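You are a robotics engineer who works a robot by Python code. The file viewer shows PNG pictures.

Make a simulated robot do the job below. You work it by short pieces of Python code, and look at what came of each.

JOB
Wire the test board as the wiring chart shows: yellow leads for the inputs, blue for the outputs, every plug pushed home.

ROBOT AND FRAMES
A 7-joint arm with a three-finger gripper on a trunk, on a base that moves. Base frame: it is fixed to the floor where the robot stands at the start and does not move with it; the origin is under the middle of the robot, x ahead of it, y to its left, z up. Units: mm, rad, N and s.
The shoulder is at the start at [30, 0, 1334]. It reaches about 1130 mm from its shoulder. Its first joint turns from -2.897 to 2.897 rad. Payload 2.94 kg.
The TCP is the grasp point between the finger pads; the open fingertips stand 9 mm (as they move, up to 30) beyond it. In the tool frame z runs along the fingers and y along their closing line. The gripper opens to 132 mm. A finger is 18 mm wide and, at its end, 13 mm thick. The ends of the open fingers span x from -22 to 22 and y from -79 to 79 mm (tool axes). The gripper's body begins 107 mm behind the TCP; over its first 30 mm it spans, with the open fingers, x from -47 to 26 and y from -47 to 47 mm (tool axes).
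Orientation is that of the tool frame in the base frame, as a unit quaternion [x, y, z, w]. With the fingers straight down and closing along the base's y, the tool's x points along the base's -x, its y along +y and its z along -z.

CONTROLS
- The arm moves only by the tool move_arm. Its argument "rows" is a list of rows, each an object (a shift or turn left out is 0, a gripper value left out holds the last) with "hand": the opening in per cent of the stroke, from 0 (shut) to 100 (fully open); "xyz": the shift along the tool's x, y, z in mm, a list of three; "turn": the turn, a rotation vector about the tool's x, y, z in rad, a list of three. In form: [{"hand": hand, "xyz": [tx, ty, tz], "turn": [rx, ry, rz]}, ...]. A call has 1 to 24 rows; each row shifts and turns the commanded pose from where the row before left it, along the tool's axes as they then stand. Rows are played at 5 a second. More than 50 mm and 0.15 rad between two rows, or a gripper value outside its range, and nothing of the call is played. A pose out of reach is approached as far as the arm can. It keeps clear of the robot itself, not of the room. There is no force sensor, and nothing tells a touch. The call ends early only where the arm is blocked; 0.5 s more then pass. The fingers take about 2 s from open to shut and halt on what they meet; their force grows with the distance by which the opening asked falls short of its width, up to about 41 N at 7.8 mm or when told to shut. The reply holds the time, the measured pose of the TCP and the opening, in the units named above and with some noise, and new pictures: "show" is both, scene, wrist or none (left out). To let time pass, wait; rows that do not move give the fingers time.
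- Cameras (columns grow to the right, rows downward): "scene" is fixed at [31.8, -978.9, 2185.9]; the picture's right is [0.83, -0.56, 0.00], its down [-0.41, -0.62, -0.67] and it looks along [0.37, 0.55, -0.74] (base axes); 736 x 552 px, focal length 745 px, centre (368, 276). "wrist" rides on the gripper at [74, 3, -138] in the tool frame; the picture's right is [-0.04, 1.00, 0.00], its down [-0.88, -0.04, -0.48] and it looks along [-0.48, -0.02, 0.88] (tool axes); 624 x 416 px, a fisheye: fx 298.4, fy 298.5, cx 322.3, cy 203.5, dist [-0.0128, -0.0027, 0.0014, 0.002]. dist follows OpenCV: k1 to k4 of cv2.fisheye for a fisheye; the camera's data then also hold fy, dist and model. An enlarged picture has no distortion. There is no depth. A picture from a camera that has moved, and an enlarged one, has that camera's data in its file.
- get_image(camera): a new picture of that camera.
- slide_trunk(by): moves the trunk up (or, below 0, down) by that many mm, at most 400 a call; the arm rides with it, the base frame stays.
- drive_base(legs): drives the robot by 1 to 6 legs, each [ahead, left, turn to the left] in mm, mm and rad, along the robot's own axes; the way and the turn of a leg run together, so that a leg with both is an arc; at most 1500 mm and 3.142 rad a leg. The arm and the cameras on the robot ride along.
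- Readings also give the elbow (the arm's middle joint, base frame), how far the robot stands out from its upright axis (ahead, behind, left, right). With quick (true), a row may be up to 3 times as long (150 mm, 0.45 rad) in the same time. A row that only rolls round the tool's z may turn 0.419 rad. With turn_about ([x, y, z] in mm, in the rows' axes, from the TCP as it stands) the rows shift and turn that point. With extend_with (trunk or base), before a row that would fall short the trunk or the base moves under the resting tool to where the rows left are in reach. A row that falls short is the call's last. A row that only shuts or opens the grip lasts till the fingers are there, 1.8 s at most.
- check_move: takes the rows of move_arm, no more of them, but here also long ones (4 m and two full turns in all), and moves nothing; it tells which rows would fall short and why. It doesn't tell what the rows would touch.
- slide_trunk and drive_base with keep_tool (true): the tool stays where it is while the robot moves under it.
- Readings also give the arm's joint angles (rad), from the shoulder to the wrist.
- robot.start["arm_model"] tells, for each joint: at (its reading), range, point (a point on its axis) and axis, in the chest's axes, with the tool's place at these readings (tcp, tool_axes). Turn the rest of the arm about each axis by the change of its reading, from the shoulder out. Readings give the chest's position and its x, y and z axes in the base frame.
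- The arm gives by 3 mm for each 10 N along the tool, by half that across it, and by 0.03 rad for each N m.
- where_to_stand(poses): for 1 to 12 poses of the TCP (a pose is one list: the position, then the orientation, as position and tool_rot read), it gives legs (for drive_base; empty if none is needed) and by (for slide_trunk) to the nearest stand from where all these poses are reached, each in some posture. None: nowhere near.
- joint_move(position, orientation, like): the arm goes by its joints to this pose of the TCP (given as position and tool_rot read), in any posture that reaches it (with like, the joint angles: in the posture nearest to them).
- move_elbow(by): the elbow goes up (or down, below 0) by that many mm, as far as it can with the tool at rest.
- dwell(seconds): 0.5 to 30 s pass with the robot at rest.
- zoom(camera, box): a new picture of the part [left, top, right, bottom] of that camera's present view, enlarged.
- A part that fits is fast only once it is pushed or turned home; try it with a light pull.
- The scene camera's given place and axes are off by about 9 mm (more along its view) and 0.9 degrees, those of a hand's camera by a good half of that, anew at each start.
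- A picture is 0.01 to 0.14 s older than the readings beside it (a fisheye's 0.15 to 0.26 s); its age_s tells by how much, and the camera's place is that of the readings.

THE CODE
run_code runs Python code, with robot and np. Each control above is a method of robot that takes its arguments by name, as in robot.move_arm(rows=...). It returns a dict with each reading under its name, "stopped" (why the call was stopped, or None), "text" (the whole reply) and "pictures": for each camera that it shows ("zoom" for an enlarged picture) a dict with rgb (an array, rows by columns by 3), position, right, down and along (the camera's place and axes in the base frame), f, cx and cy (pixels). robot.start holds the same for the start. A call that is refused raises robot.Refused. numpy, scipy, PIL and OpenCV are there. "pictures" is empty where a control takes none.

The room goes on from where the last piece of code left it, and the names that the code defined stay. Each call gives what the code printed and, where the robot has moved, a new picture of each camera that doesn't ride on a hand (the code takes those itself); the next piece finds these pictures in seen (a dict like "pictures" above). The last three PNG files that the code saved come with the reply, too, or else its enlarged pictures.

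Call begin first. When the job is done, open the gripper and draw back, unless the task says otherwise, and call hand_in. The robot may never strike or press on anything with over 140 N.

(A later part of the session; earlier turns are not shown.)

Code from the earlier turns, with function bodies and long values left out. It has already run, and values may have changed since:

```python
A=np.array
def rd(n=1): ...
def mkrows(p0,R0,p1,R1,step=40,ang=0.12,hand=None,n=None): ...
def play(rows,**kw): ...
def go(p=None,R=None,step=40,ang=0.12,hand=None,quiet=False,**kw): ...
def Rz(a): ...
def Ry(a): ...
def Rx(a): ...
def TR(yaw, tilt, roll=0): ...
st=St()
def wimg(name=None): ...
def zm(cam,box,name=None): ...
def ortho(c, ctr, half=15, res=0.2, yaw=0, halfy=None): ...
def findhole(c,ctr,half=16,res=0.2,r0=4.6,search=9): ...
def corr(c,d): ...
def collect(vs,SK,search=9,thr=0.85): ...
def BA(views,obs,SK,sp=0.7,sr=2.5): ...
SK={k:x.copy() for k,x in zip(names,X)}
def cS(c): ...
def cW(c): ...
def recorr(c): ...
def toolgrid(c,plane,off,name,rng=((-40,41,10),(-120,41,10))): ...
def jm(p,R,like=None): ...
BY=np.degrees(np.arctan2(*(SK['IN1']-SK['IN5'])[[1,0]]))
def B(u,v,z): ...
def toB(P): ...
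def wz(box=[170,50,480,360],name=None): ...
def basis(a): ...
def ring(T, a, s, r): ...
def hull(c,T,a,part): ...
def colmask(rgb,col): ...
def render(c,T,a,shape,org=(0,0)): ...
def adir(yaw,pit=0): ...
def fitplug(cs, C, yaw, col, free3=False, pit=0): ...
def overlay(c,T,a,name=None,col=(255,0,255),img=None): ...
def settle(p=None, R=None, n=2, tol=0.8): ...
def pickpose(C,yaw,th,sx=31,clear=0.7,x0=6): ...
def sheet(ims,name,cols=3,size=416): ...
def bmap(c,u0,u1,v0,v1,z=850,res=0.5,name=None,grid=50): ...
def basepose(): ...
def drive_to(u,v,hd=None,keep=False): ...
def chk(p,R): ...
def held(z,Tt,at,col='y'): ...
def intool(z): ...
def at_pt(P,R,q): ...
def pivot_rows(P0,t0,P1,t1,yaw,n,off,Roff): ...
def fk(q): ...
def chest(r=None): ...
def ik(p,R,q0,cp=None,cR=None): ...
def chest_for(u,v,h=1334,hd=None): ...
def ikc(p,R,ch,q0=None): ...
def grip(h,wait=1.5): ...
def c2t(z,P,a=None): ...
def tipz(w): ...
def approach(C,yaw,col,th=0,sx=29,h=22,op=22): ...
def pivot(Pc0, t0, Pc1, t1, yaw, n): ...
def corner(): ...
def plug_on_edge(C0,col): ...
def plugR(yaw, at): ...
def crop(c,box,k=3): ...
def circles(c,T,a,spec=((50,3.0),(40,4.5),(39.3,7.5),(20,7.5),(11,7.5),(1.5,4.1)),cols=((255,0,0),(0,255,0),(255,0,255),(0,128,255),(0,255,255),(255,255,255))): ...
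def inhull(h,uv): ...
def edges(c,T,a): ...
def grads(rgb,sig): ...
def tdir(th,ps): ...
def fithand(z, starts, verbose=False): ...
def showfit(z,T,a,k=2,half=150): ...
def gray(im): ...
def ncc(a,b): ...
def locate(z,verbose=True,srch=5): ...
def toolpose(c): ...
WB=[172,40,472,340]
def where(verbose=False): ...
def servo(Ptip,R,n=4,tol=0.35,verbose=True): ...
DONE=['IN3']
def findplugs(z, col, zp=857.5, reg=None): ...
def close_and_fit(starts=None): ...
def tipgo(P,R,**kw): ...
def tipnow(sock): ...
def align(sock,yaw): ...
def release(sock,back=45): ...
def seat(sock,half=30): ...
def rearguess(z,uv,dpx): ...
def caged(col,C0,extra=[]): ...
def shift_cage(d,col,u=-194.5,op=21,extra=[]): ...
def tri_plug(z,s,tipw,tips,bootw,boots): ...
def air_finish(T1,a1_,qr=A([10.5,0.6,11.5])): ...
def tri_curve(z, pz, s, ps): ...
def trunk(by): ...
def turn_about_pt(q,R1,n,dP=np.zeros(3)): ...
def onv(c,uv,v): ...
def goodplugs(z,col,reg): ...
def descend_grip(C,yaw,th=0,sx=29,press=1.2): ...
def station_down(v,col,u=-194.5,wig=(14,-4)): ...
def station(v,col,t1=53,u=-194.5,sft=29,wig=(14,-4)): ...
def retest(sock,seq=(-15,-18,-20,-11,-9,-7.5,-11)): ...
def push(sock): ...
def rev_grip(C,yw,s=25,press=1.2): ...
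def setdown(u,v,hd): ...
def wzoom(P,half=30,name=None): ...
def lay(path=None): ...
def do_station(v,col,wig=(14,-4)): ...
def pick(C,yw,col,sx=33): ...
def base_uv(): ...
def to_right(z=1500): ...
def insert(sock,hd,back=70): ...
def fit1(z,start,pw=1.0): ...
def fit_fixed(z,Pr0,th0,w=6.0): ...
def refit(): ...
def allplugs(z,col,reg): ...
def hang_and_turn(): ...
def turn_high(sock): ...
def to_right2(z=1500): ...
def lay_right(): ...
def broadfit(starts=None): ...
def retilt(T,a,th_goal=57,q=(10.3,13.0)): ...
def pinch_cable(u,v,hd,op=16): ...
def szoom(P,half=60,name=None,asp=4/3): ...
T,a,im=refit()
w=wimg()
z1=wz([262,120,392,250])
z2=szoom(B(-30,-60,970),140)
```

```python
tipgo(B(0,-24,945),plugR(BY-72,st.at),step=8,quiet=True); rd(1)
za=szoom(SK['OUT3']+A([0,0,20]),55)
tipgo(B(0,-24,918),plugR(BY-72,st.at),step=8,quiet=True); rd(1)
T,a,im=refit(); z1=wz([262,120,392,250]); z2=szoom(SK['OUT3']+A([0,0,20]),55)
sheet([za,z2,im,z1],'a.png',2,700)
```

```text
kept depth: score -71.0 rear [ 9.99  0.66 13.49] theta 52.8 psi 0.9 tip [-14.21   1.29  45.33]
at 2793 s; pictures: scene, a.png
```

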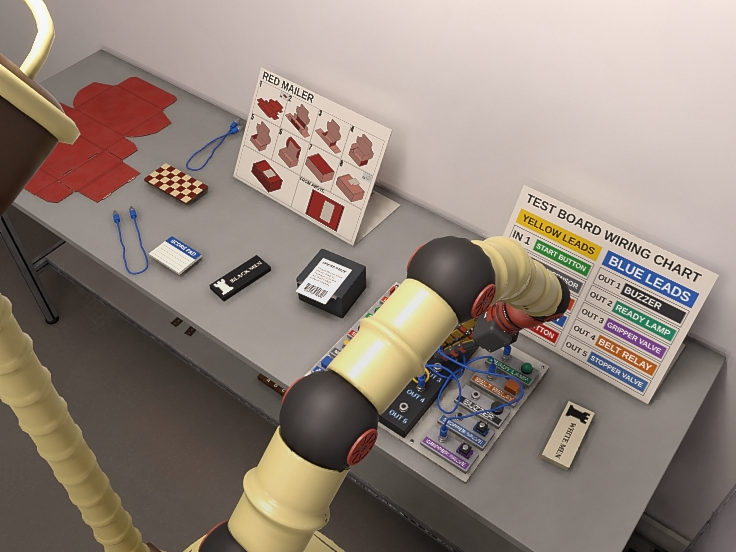

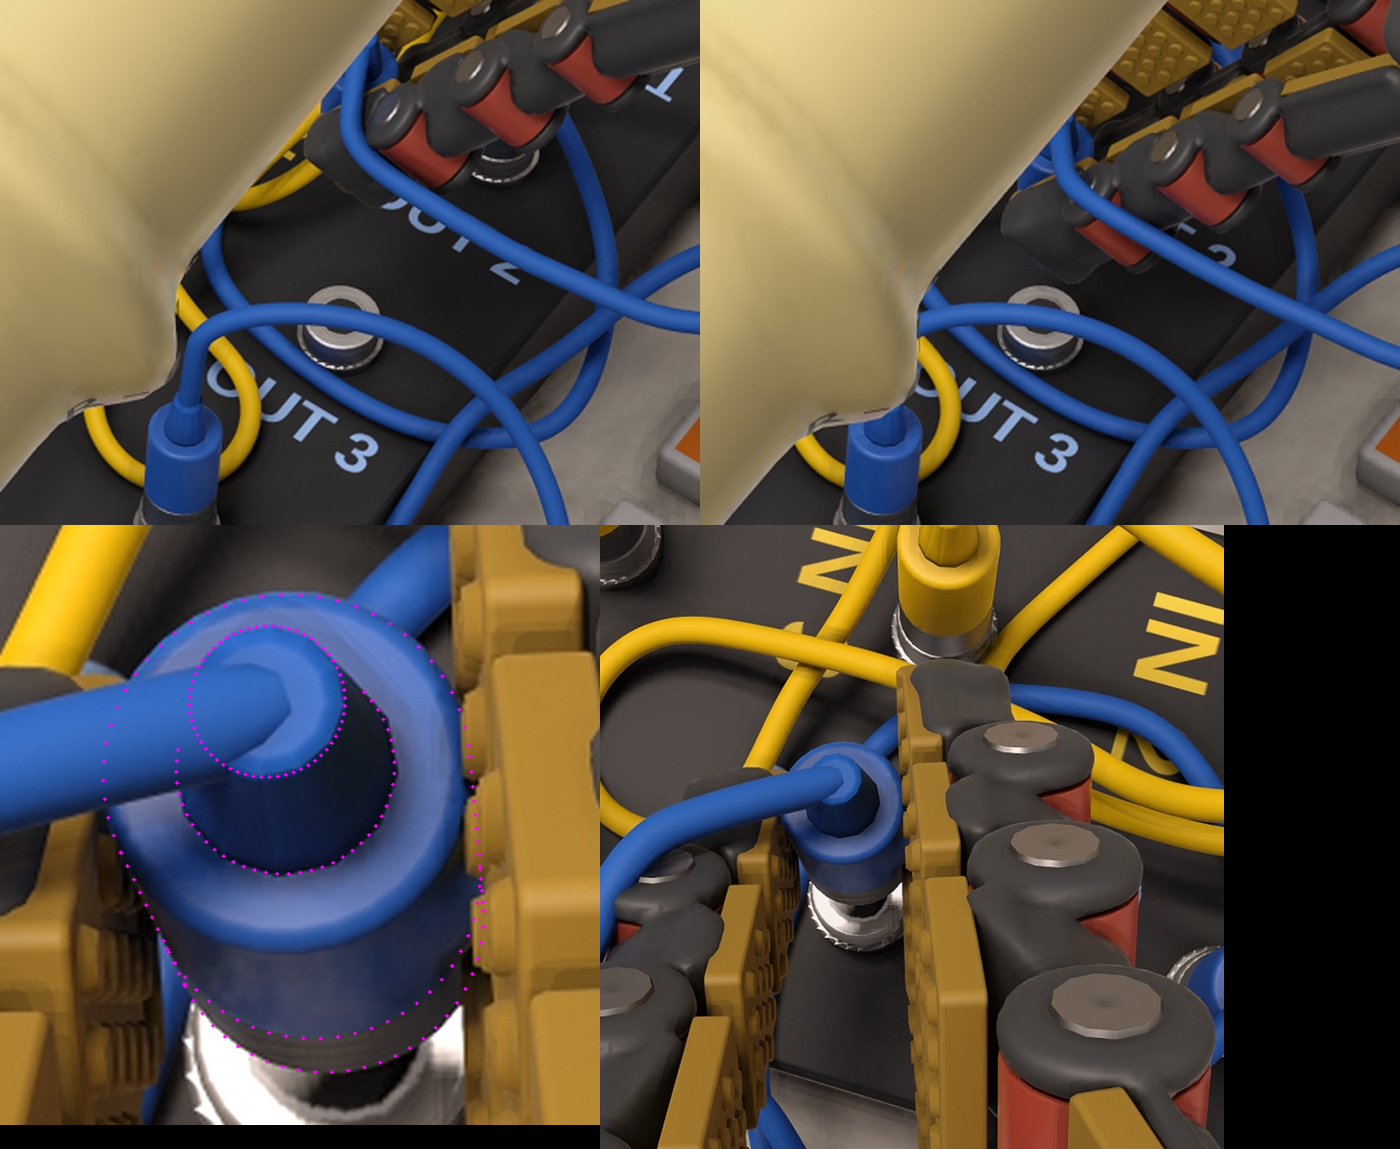

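```python
im=align('OUT3',BY-75)
z2=szoom(SK['OUT3']+A([0,0,20]),45)
ok=push('OUT3'); print(ok)
z3=szoom(SK['OUT3']+A([0,0,20]),45); z1=wz([262,120,392,250])
sheet([im,z2,z1,z3],'a.png',2,640)
```

```text
kept depth: score -70.7 rear [10.02  0.66 13.42] theta 52.8 psi 0.9 tip [-14.17   1.29  45.27]
aligned [ 0.26 -0.15  0.62]
[(0, [0.4, 0.5, -0.6]), (-3, [-0.2, -0.1, -2.3]), (-6, [-0.2, -0.1, -4.7]), (-9, [-0.2, -0.1, -6.2]), (-12, [-0.2, -0.1, -7.5]), (-15, [-0.2, -0.1, -11.4]), (-18, [-0.1, -0.1, -11.5])]
kept depth: score -67.9 rear [10.13  0.68 13.16] theta 52.8 psi 0.9 tip [-14.06   1.32  45.01]
home -11.5, under pull -11.4, pushed again -11.5, rest -11.4, slip -0.3
True
at 2808 s; pictures: scene, a.png
```

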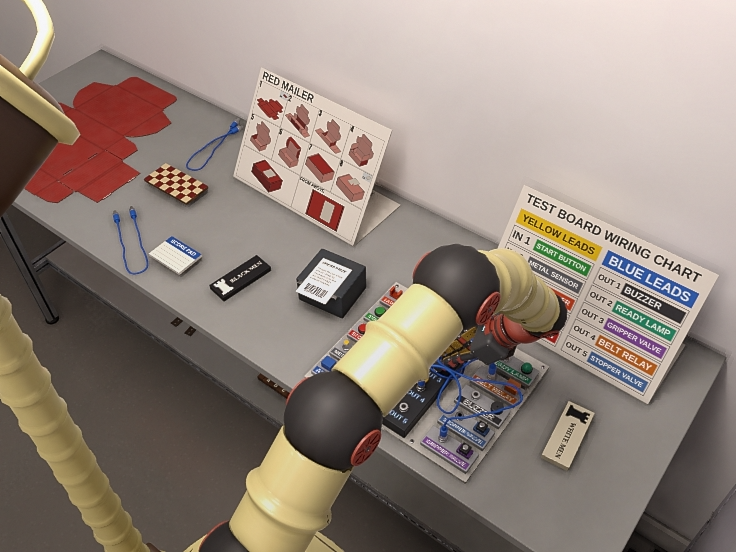

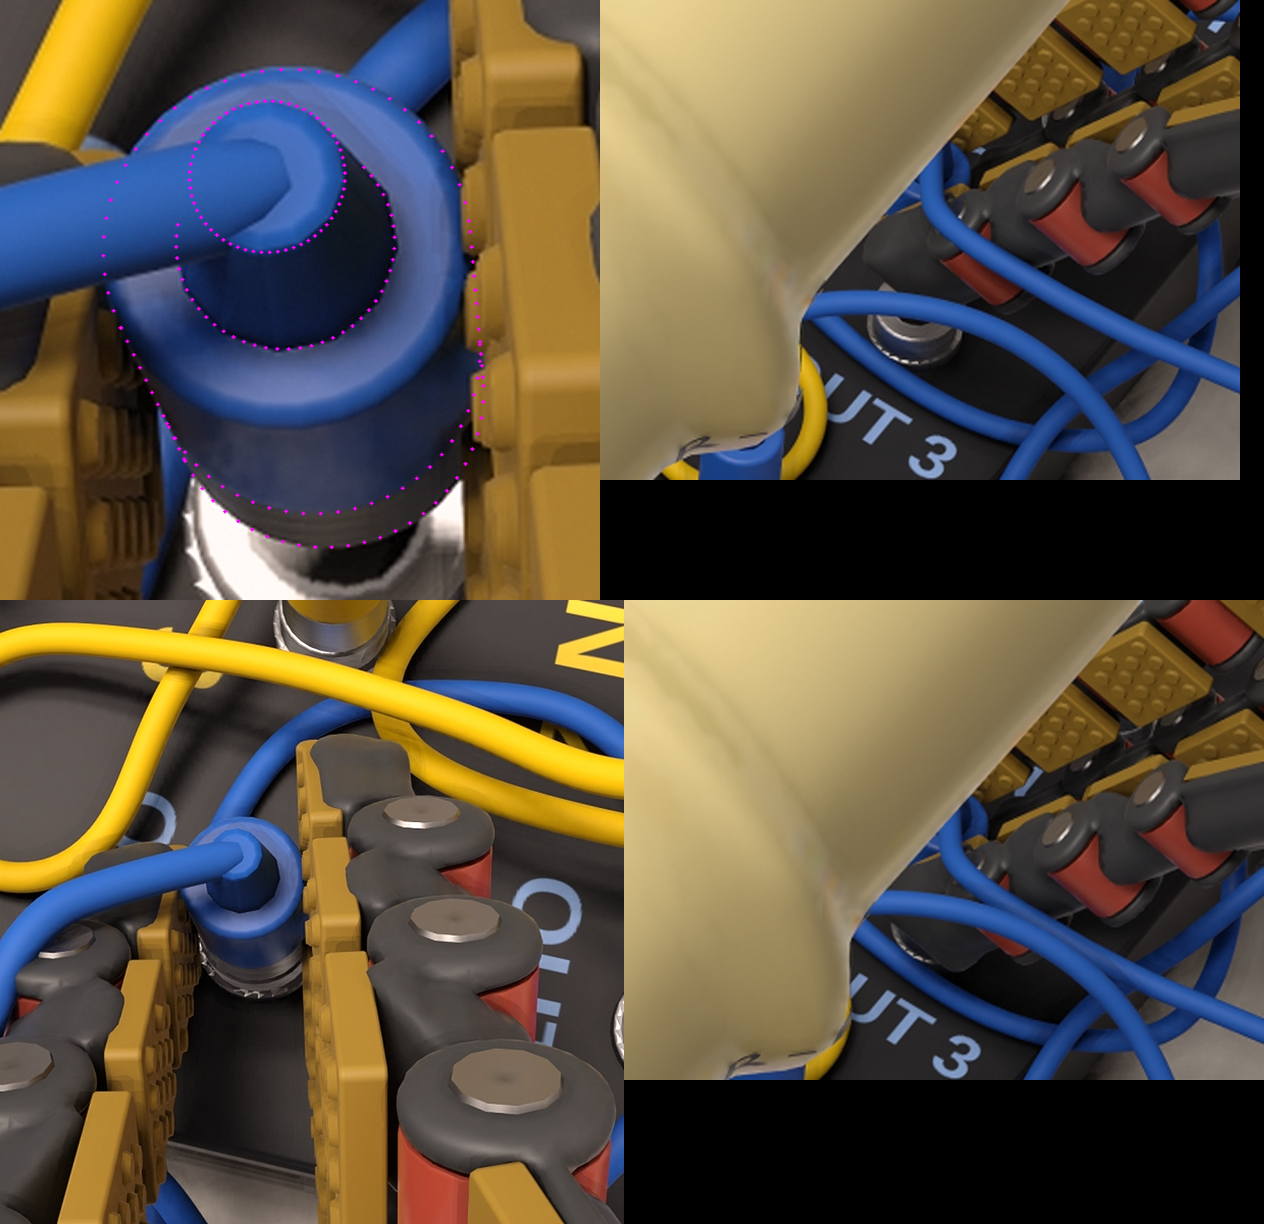

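```python
release('OUT3',70)
print(DONE[-2:])
w0=wimg()
go(st.p+A([0,0,60]),step=15,quiet=True)
go(B(-20,-260,1180),TR(BY-80,-20),step=20,quiet=True); rd(1)
w=wimg(); z2=szoom(B(-20,-90,920),150)
sheet([w0,w,z2],'a.png',2,736)
```

```text
['GRIP', 'OUT3']
at 2818 s; pictures: scene, a.png
```

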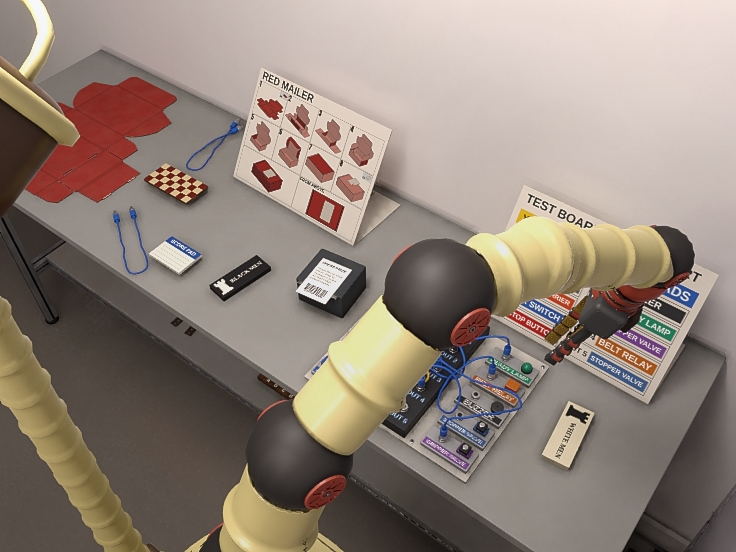

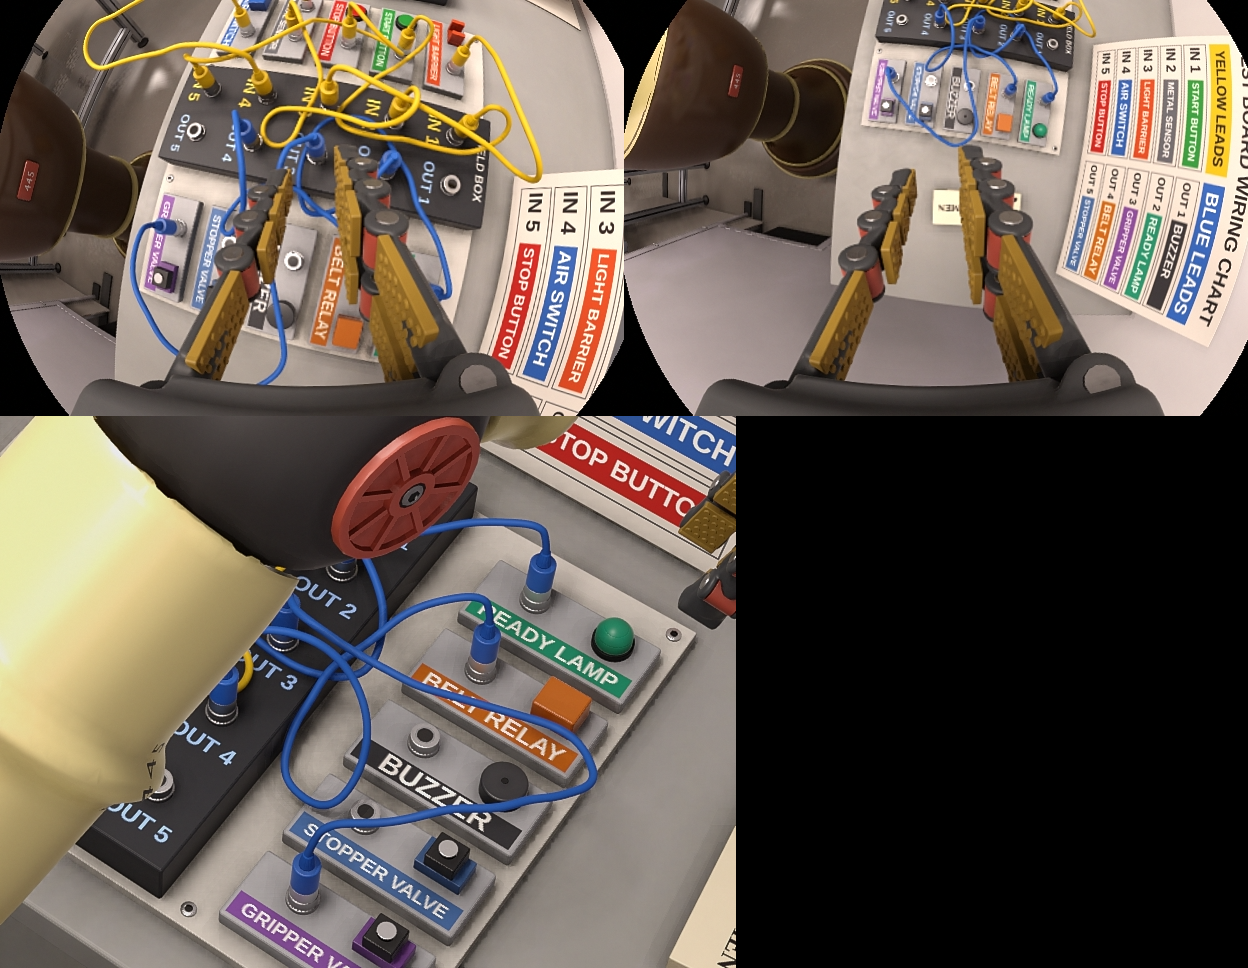

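```python
go(B(-40,-250,1080),TR(BY-90,-25),step=20,quiet=True); rd(2)
zw=wz([172,0,472,300]); zs=szoom(B(-40,-140,940),120)
sheet([zw,zs],'a.png',2,736); print(zw['rgb'].shape,zs['rgb'].shape)
```

```text
## tri ('obs',) None ('np', 'zeros', 'ray', 'eye', 'outer', 'linalg', 'solve', 'float', 'norm', 'cross', 'round')
## seat ('sock', 'half') (30,) ('szoom', 'SK', 'A', 'copy', 'edges', 'zip', 'cv2', 'circle', 'tuple', 'np', 'round', 'LINE_AA')
(624, 624, 3) (552, 736, 3)
at 2821 s; pictures: scene, a.png
```

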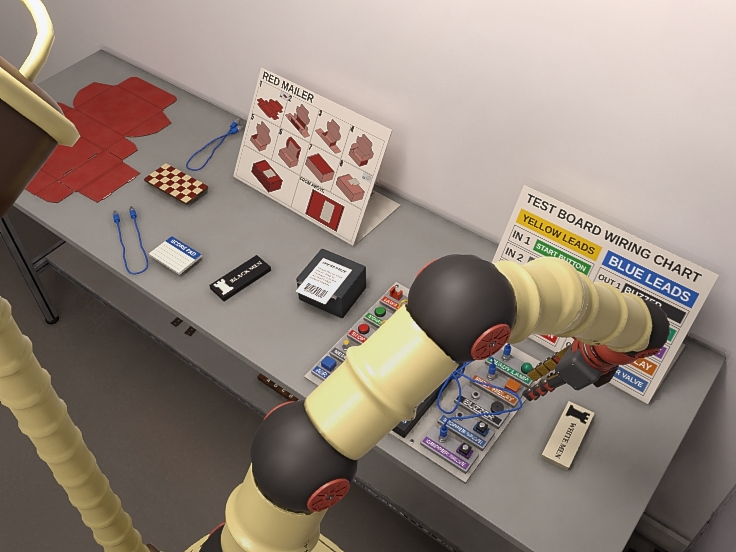

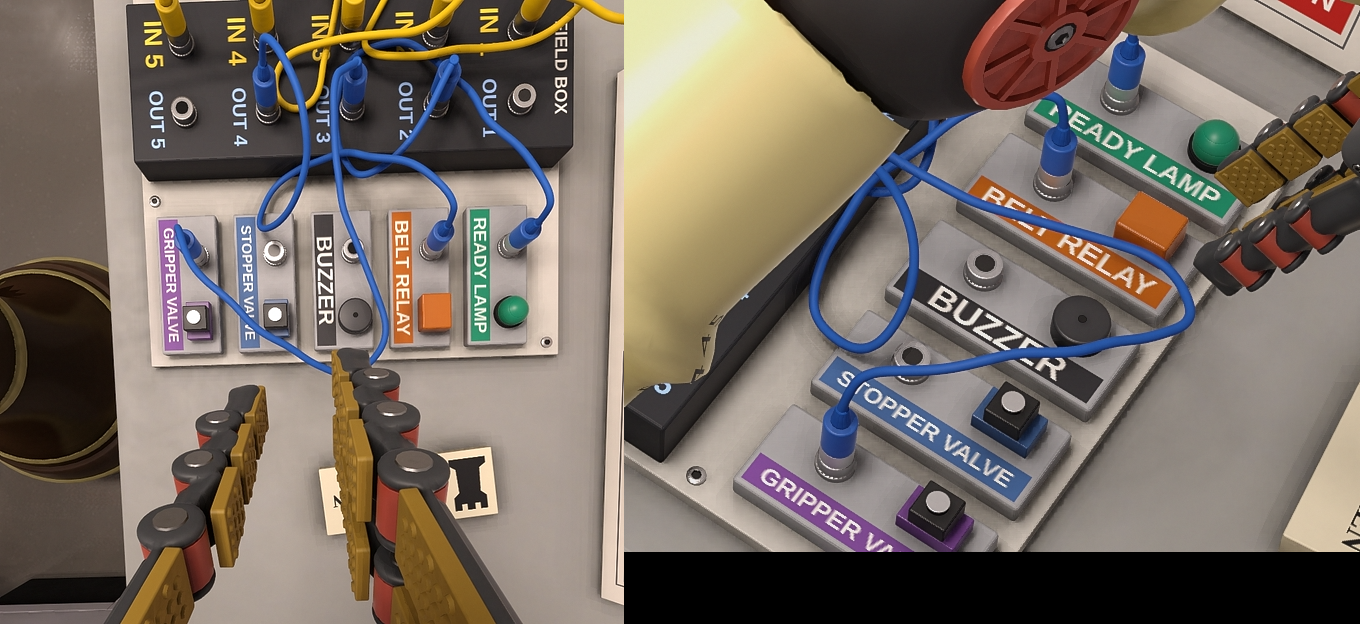

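```python
ps=[(x-624,y) for x,y in [(843,405),(852,382),(875,372),(920,369),(970,364),(1020,354),(1070,346),(1120,340),(1160,333),(1183,322),(1189,305),(1178,278),(1158,255),(1130,243),(1080,231),(1020,215),(970,197),(920,175),(890,158)]]
tri_curve(zw,[(195,272),(220,296),(250,322),(280,346),(310,364),(330,371),(378,358),(386,335),(380,300),(366,268),(350,225),(340,185)],zs,ps)
ps2=[(x-624,y) for x,y in [(885,175),(905,205),(914,250),(910,295),(895,330),(865,348),(835,335),(815,300),(818,260),(835,215),(865,180)]]
tri_curve(zw,[(304,140),(300,185),(285,215),(268,228),(261,215),(270,190),(290,170)],zs,ps2)
```

```text
(195, 272) [[-100.0, -157.0, 963.0], [-76.0, -186.0, 1059.0]]
(220, 296) [[-85.0, -173.0, 967.0], [-68.0, -194.0, 1052.0]]
(250, 322) [[-68.0, -188.0, 968.0], [-58.0, -202.0, 1044.0]]
(280, 346) [[-52.0, -202.0, 964.0], [-47.0, -210.0, 1029.0]]
(310, 364) [[-35.0, -212.0, 957.0], [-35.0, -216.0, 1003.0]]
(330, 371) [[-23.0, -216.0, 950.0], [-24.0, -218.0, 978.0]]
(378, 358) [[15.0, -202.0, 887.0], [10.0, -206.0, 927.0]]
(386, 335) [[30.0, -176.0, 833.0], [14.0, -192.0, 933.0]]
(380, 300) [[34.0, -133.0, 775.0], [11.0, -169.0, 933.0]]
(366, 268) [[26.0, -88.0, 728.0], [2.0, -151.0, 937.0]]
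(350, 225) [[-8.0, -124.0, 937.0]]
(340, 185) [[-14.0, -102.0, 941.0]]
(304, 140) [[-35.0, -82.0, 955.0], [-35.0, -64.0, 924.0]]
(300, 185) [[-38.0, -98.0, 935.0], [-40.0, -56.0, 847.0]]
(285, 215) [[-49.0, -107.0, 915.0], [-53.0, -79.0, 848.0]]
(268, 228) [[-63.0, -110.0, 900.0], [-64.0, -105.0, 888.0]]
(261, 215) [[-64.0, -114.0, 932.0], [-69.0, -92.0, 879.0]]
(270, 190) [[-56.0, -109.0, 954.0], [-62.0, -72.0, 875.0]]
(290, 170) [[-44.0, -98.0, 953.0], [-47.0, -59.0, 878.0]]
at 2821 s; pictures: none, as the robot has not moved
```

```python
R=TR(BY-25,0)
go(B(-32,-213,1040),R,step=15,quiet=True)
settle(B(-32,-213,972),R,n=1); print(st.last['opening'],st.last['joint angles'])
zw=wz(WB); zs=szoom(B(-40,-190,950),80)
sheet([zw,zs],'a.png',2,736)
```

```text
25.1 [0.141, 0.45, 0.483, 1.574, 0.005, 0.621, 0.293]
at 2828 s; pictures: scene, a.png
```

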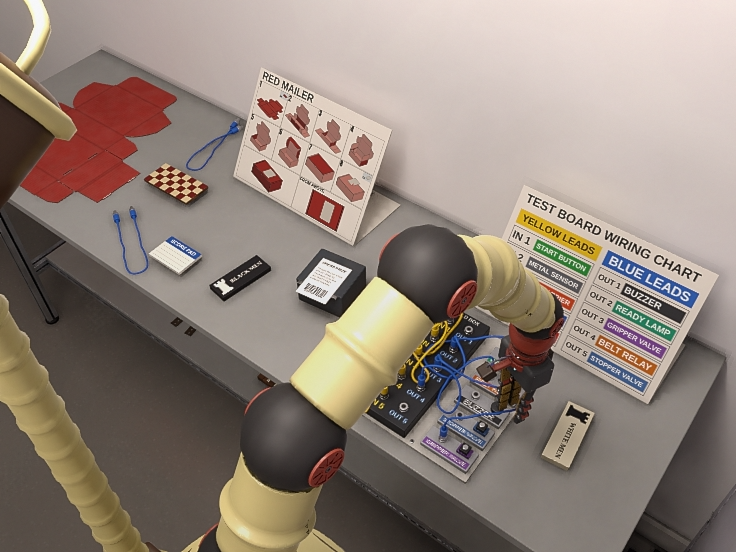

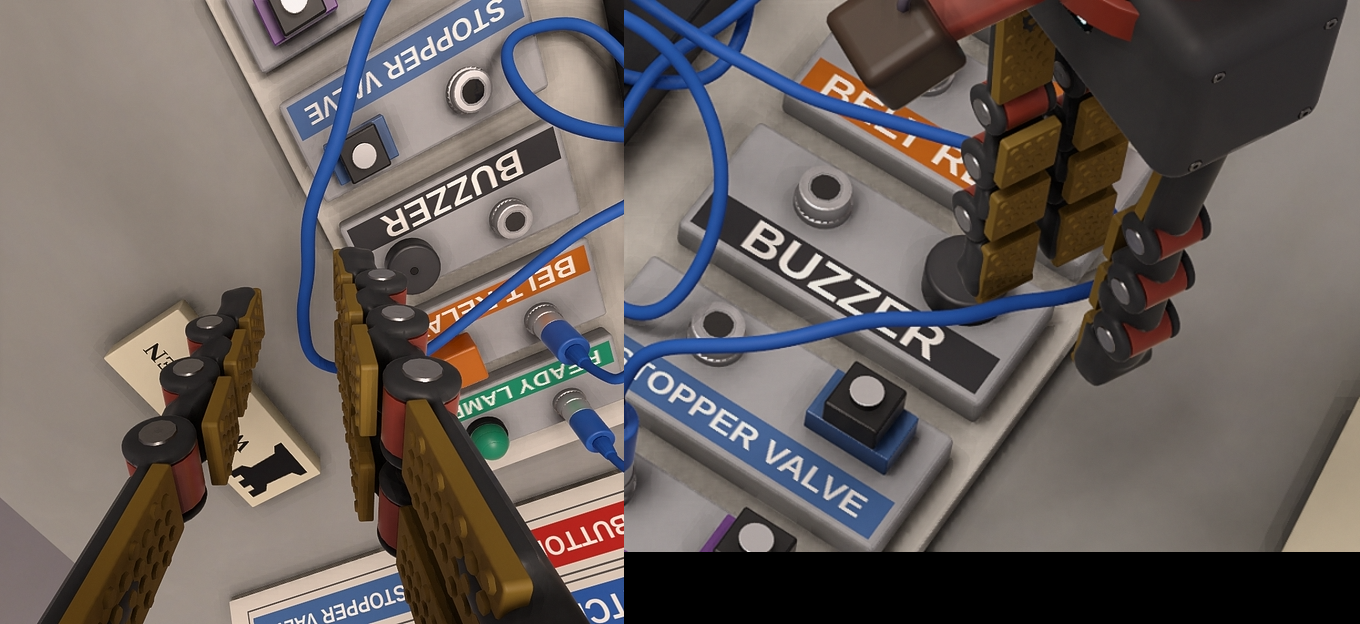

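```python
go(st.p-A([0,0,4]),quiet=True)
print(grip(0,2.0))
go(B(-70,-218,945),TR(BY-32,0),step=8,quiet=True)
go(B(-92,-222,908),TR(BY-42,0),step=8,quiet=True); rd(1)
zw=wz(WB); zs=szoom(B(-50,-160,920),100)
sheet([zw,zs],'a.png',2,736)
```

```text
2.1
at 2836 s; pictures: scene, a.png
```

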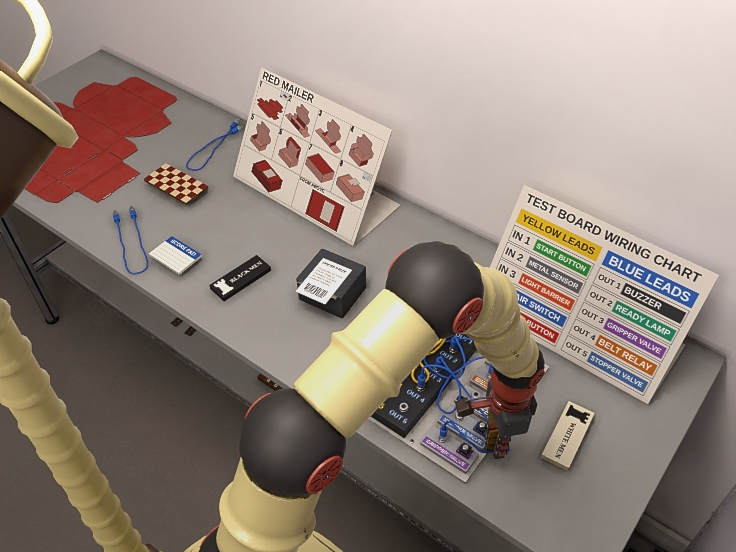

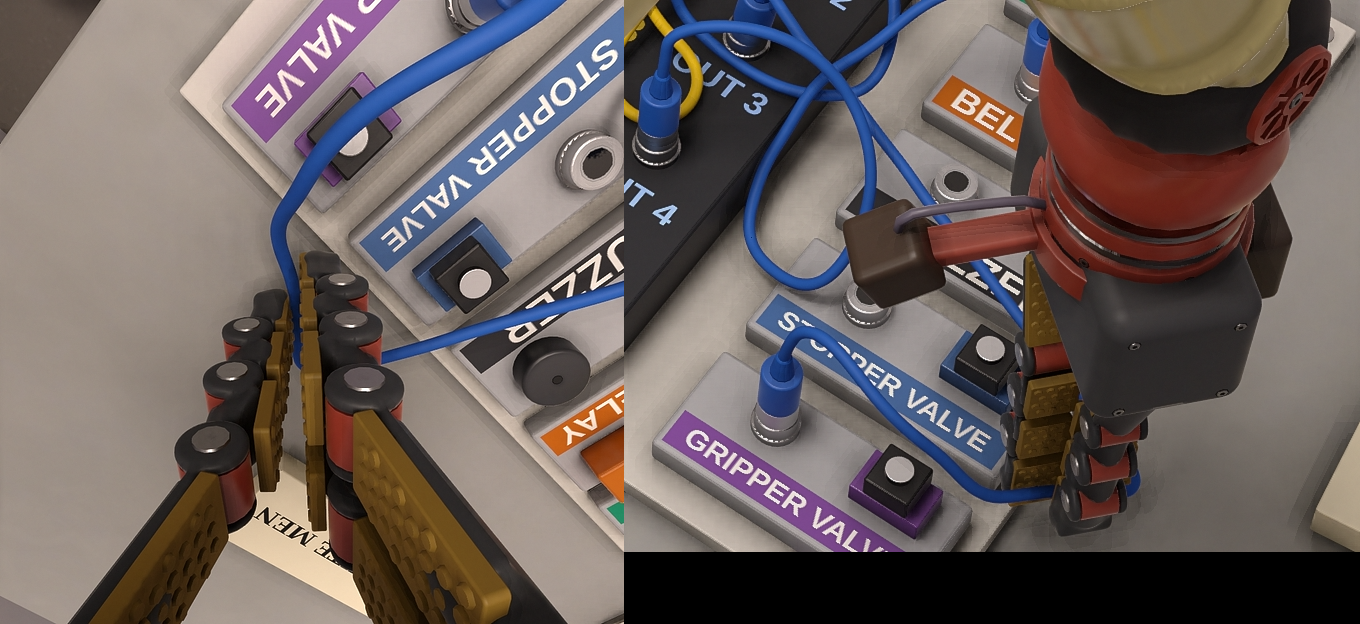

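```python
go(B(-92,-226,896),step=6,quiet=True)
grip(12,1.5)
go(st.p+A([0,0,60]),step=10,quiet=True)
go(B(-40,-250,1090),TR(BY-90,-25),step=20,quiet=True); rd(2)
zw=wz([172,0,472,300]); zs=szoom(B(-40,-140,920),120)
sheet([zw,zs],'a.png',2,736)
```

```text
at 2845 s; pictures: scene, a.png
```

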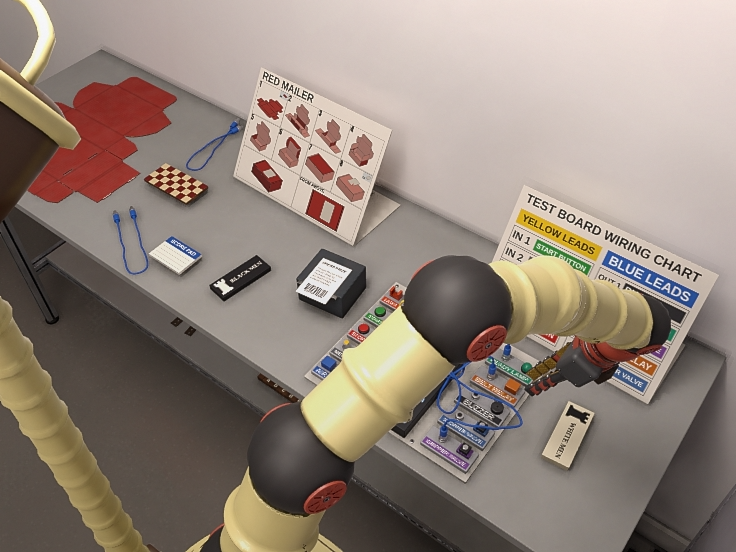

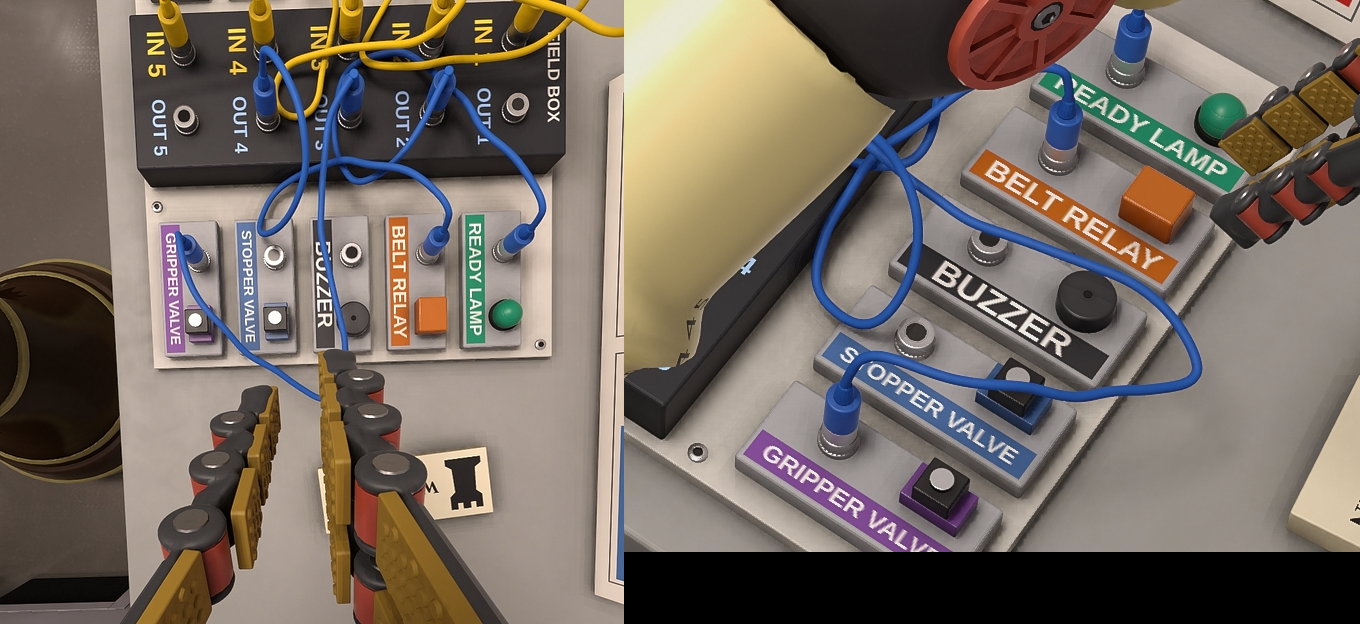

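```python
go(B(-100,-200,1200),TR(BY-40,0),step=25,quiet=True)
go(B(-100,-110,1230),TR(BY+55,0),step=25,ang=0.12,quiet=True)
print(base_uv(),st.last['joint angles'])
drive_to(-640,800,BY)
print(base_uv(),toB(st.p),st.stopped)
go(B(-70,860,1060),TR(BY+60,0),step=25,quiet=True); rd(2)
w=wimg(); z=wz(WB)
P=allplugs(z,'b',(-140,20,820,960))
m=bmap(w,-230,120,650,1000,855,0.55)
sheet([w,z,m],'a.png',3,640)
```

```text
[-647.42 -125.32] [-0.042, 0.037, 0.325, 1.712, -0.002, 1.056, -0.927]
base [-633.13  795.1     0.  ] 0.306 tool [ -86.19  811.51 1227.5 ] moved [-278.    878.68   -2.5 ] [-0.042, 0.037, 0.325, 1.712, -0.003, 1.056, -0.927]
[-633.13  795.1 ] [ -86.19  811.51 1227.5 ] False
plug [-50.65 872.45 857.5 ] yaw(B) 58.0 -381
plug [-86.67 894.37 857.5 ] yaw(B) 58.6 -370
at 2860 s; pictures: scene, a.png
```

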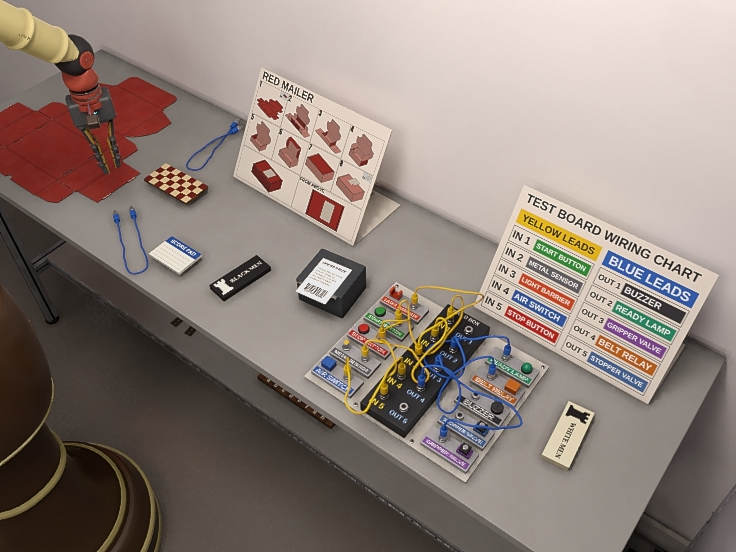

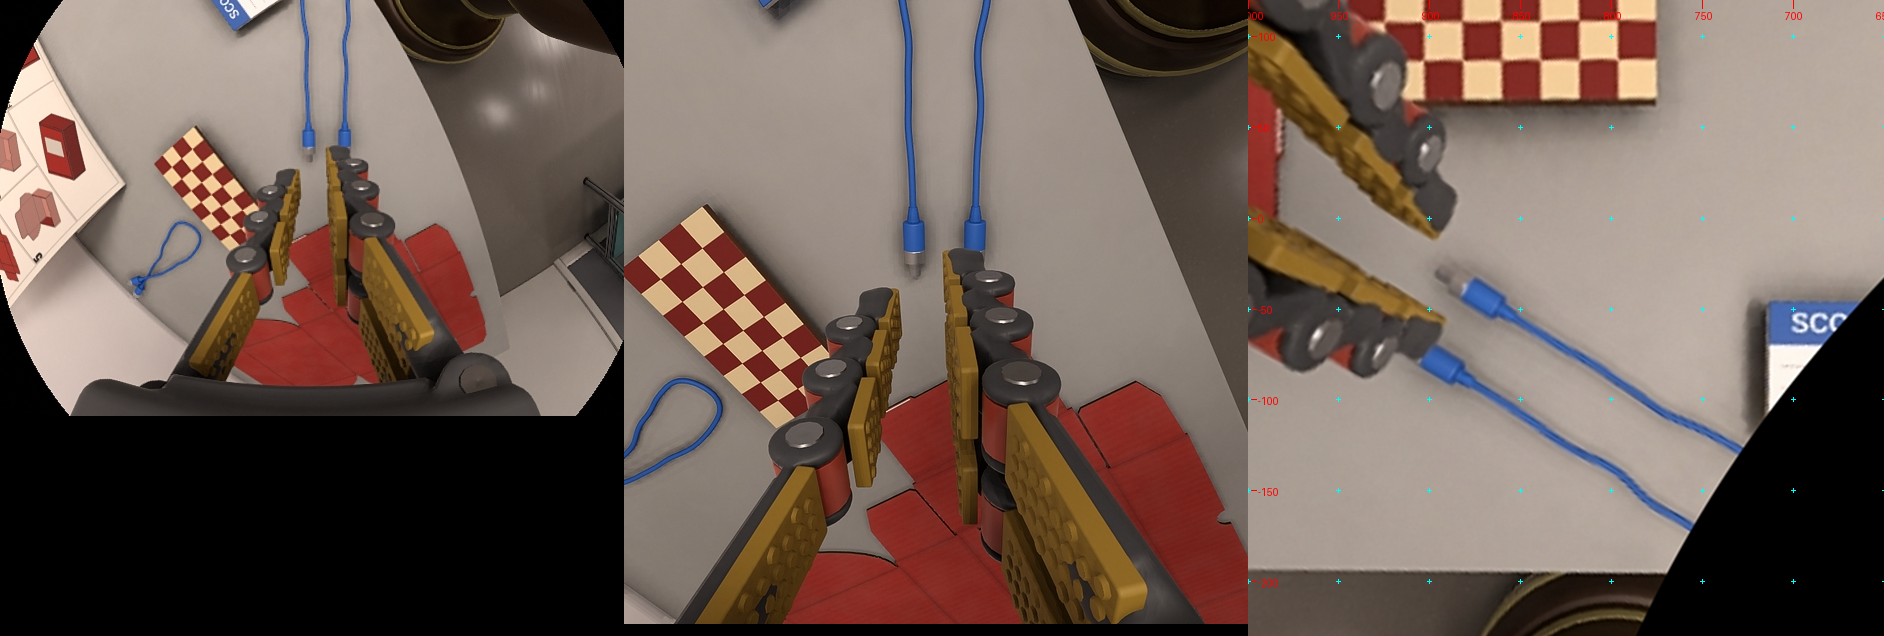

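```python
ok,im=pick(P[1][0],P[1][1],'b'); print(ok, st.last['joint angles'])
z=wz(WB)
sheet([im,z],'a.png',2,600)
```

```text
refit [-85.94 894.9  857.5 ] 58.4 shift [0.52 0.74 0.  ] -378 q [-0.206, 0.419, 0.618, 1.656, 0.0, 0.447, -0.836]
grip err [-1.21 -1.66  0.1 ] [-0.41 -0.56  1.  ] opening 14.9 lifted 14.9
True [-0.206, 0.443, 0.627, 1.642, -0.002, 0.428, -0.819]
at 2878 s; pictures: scene, a.png
```

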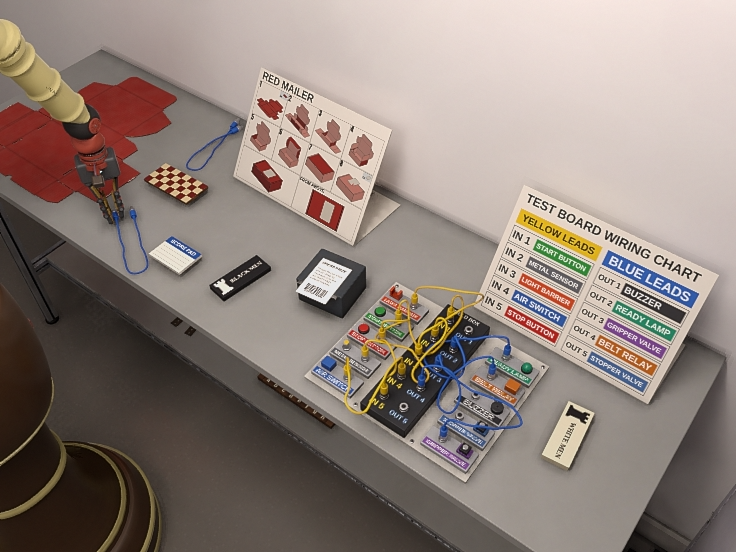

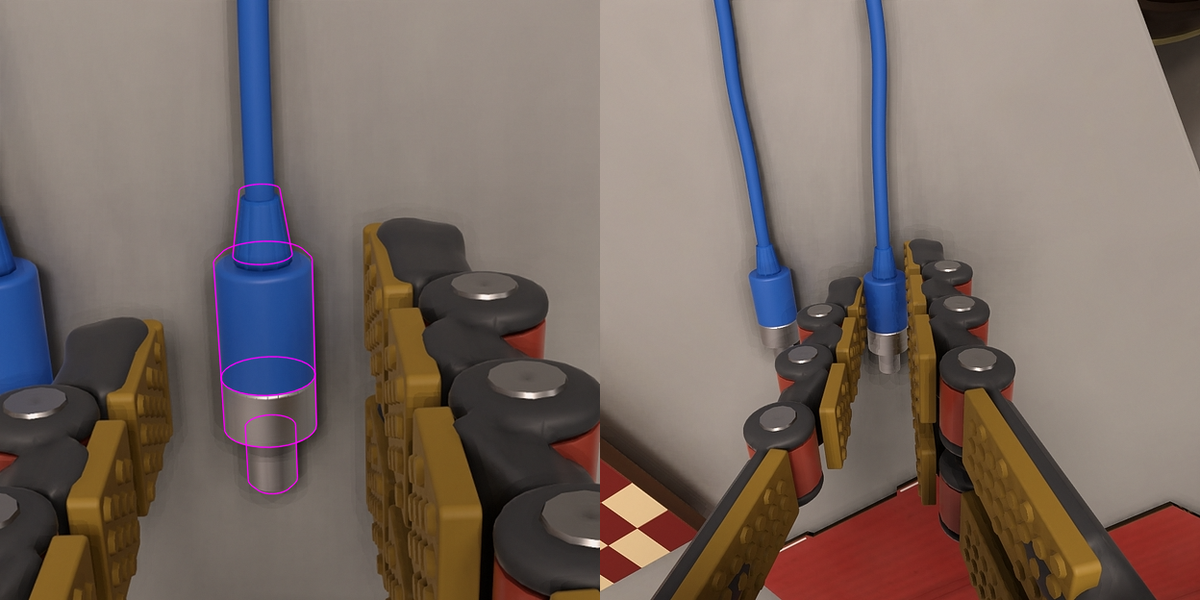

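```python
go(B(-85,885,1000),step=15,quiet=True)
go(B(-70,870,1200),TR(BY+70,0),step=15,quiet=True)
go(B(-55,890,1420),TR(BY+85,0),step=15,quiet=True)
robot.dwell(seconds=2); print(rd(1)[2],st.last['joint angles'],st.stopped)
w=wimg(); sheet([w],'a.png',1,640)
```

```text
14.9 [-0.18, 0.145, 0.131, 1.337, 0.0, 1.531, -1.321] False
at 2892 s; pictures: scene, a.png
```

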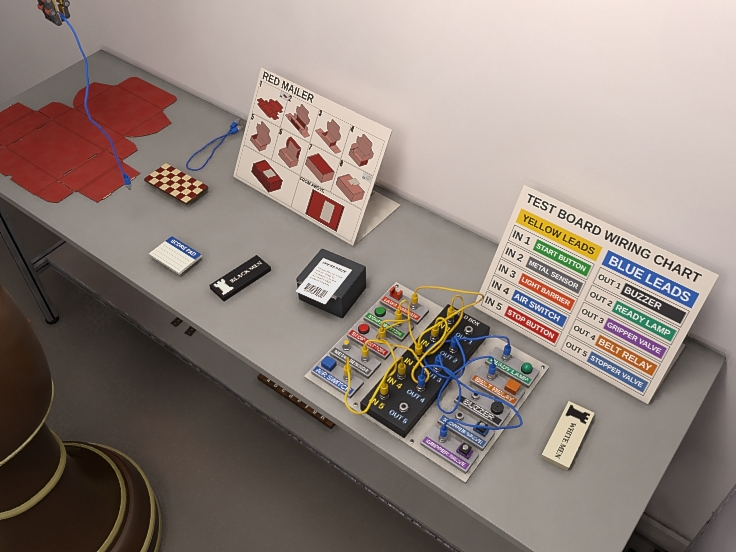

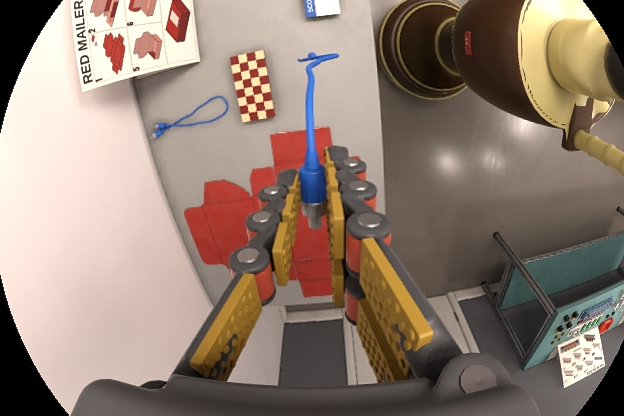

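```python
bu,bv=base_uv()
go(B(bu+570,bv+100,1530),TR(BY+90,0),step=20,ang=0.08,quiet=True); print(st.stopped,st.last['joint angles'])
drive_to(-660,-290,BY)
go(B(-95,-195,1500),TR(BY+90,0),step=10,quiet=True)
go(B(-100,-195,1380),step=15,quiet=True)
robot.dwell(seconds=4); print(rd(2)[2],st.last['joint angles'])
zw=wz([212,0,412,200]); zs=szoom(B(-100,-280,930),130)
sheet([zw,zs],'a.png',2,736)
```

```text
False [-0.194, 0.239, 0.009, 1.091, -0.002, 1.803, -1.396]
base [-654.77 -262.63    0.  ] 0.316 tool [ -88.46 -163.98 1532.1 ] moved [  310.53 -1012.84     2.1 ] [-0.194, 0.241, 0.009, 1.089, 0.0, 1.803, -1.396]
14.9 [-0.141, 0.061, 0.195, 1.466, 0.0, 1.419, -1.44]
at 2920 s; pictures: scene, a.png
```

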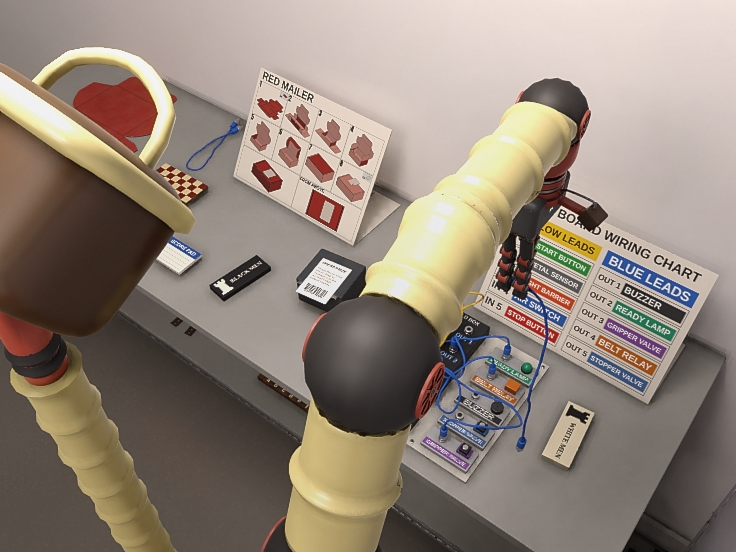

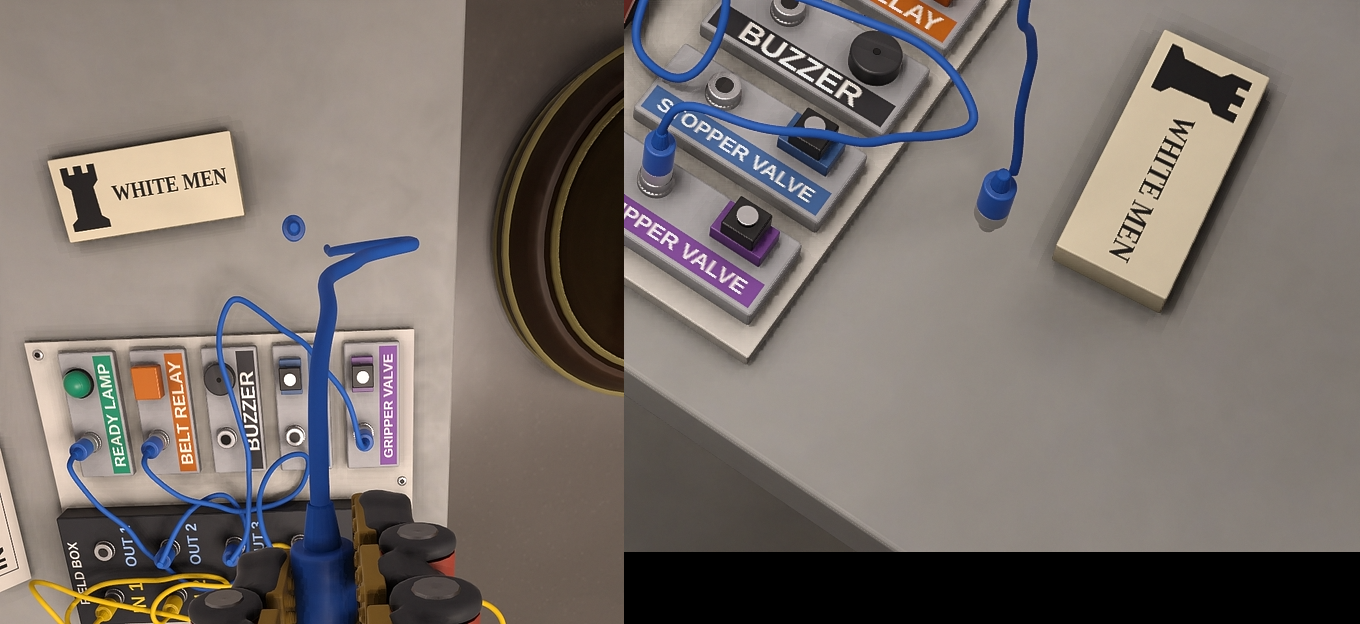

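```python
go(B(-118,-182,1370),step=6,quiet=True); robot.dwell(seconds=4)
for u,v,z,h in [(-118,-180,1330,90),(-117,-180,1305,90),(-115,-185,1262,90),(-112,-212,1215,90),(-110,-262,1150,91),(-120,-308,1080,95),(-140,-318,1010,102),(-162,-292,950,110),(-170,-276,900,112)]:
    go(B(u,v,z),TR(BY+h,0),step=10,quiet=True)
print(st.last['joint angles'])
go(B(-188,-274,905),TR(BY+100,-42),step=10,quiet=True); print(rd(1)[2],st.last['joint angles'])
w=wimg(); m=bmap(w,-260,60,-560,-150,853,0.6)
sheet([w['rgb'],m],'a.png',2,700)
```

```text
[0.023, 0.267, 0.728, 1.799, 0.003, 0.342, -1.988]
14.9 [-0.4, 0.15, 1.148, 1.513, -1.054, 0.853, -0.426]
at 2950 s; pictures: scene, a.png
```

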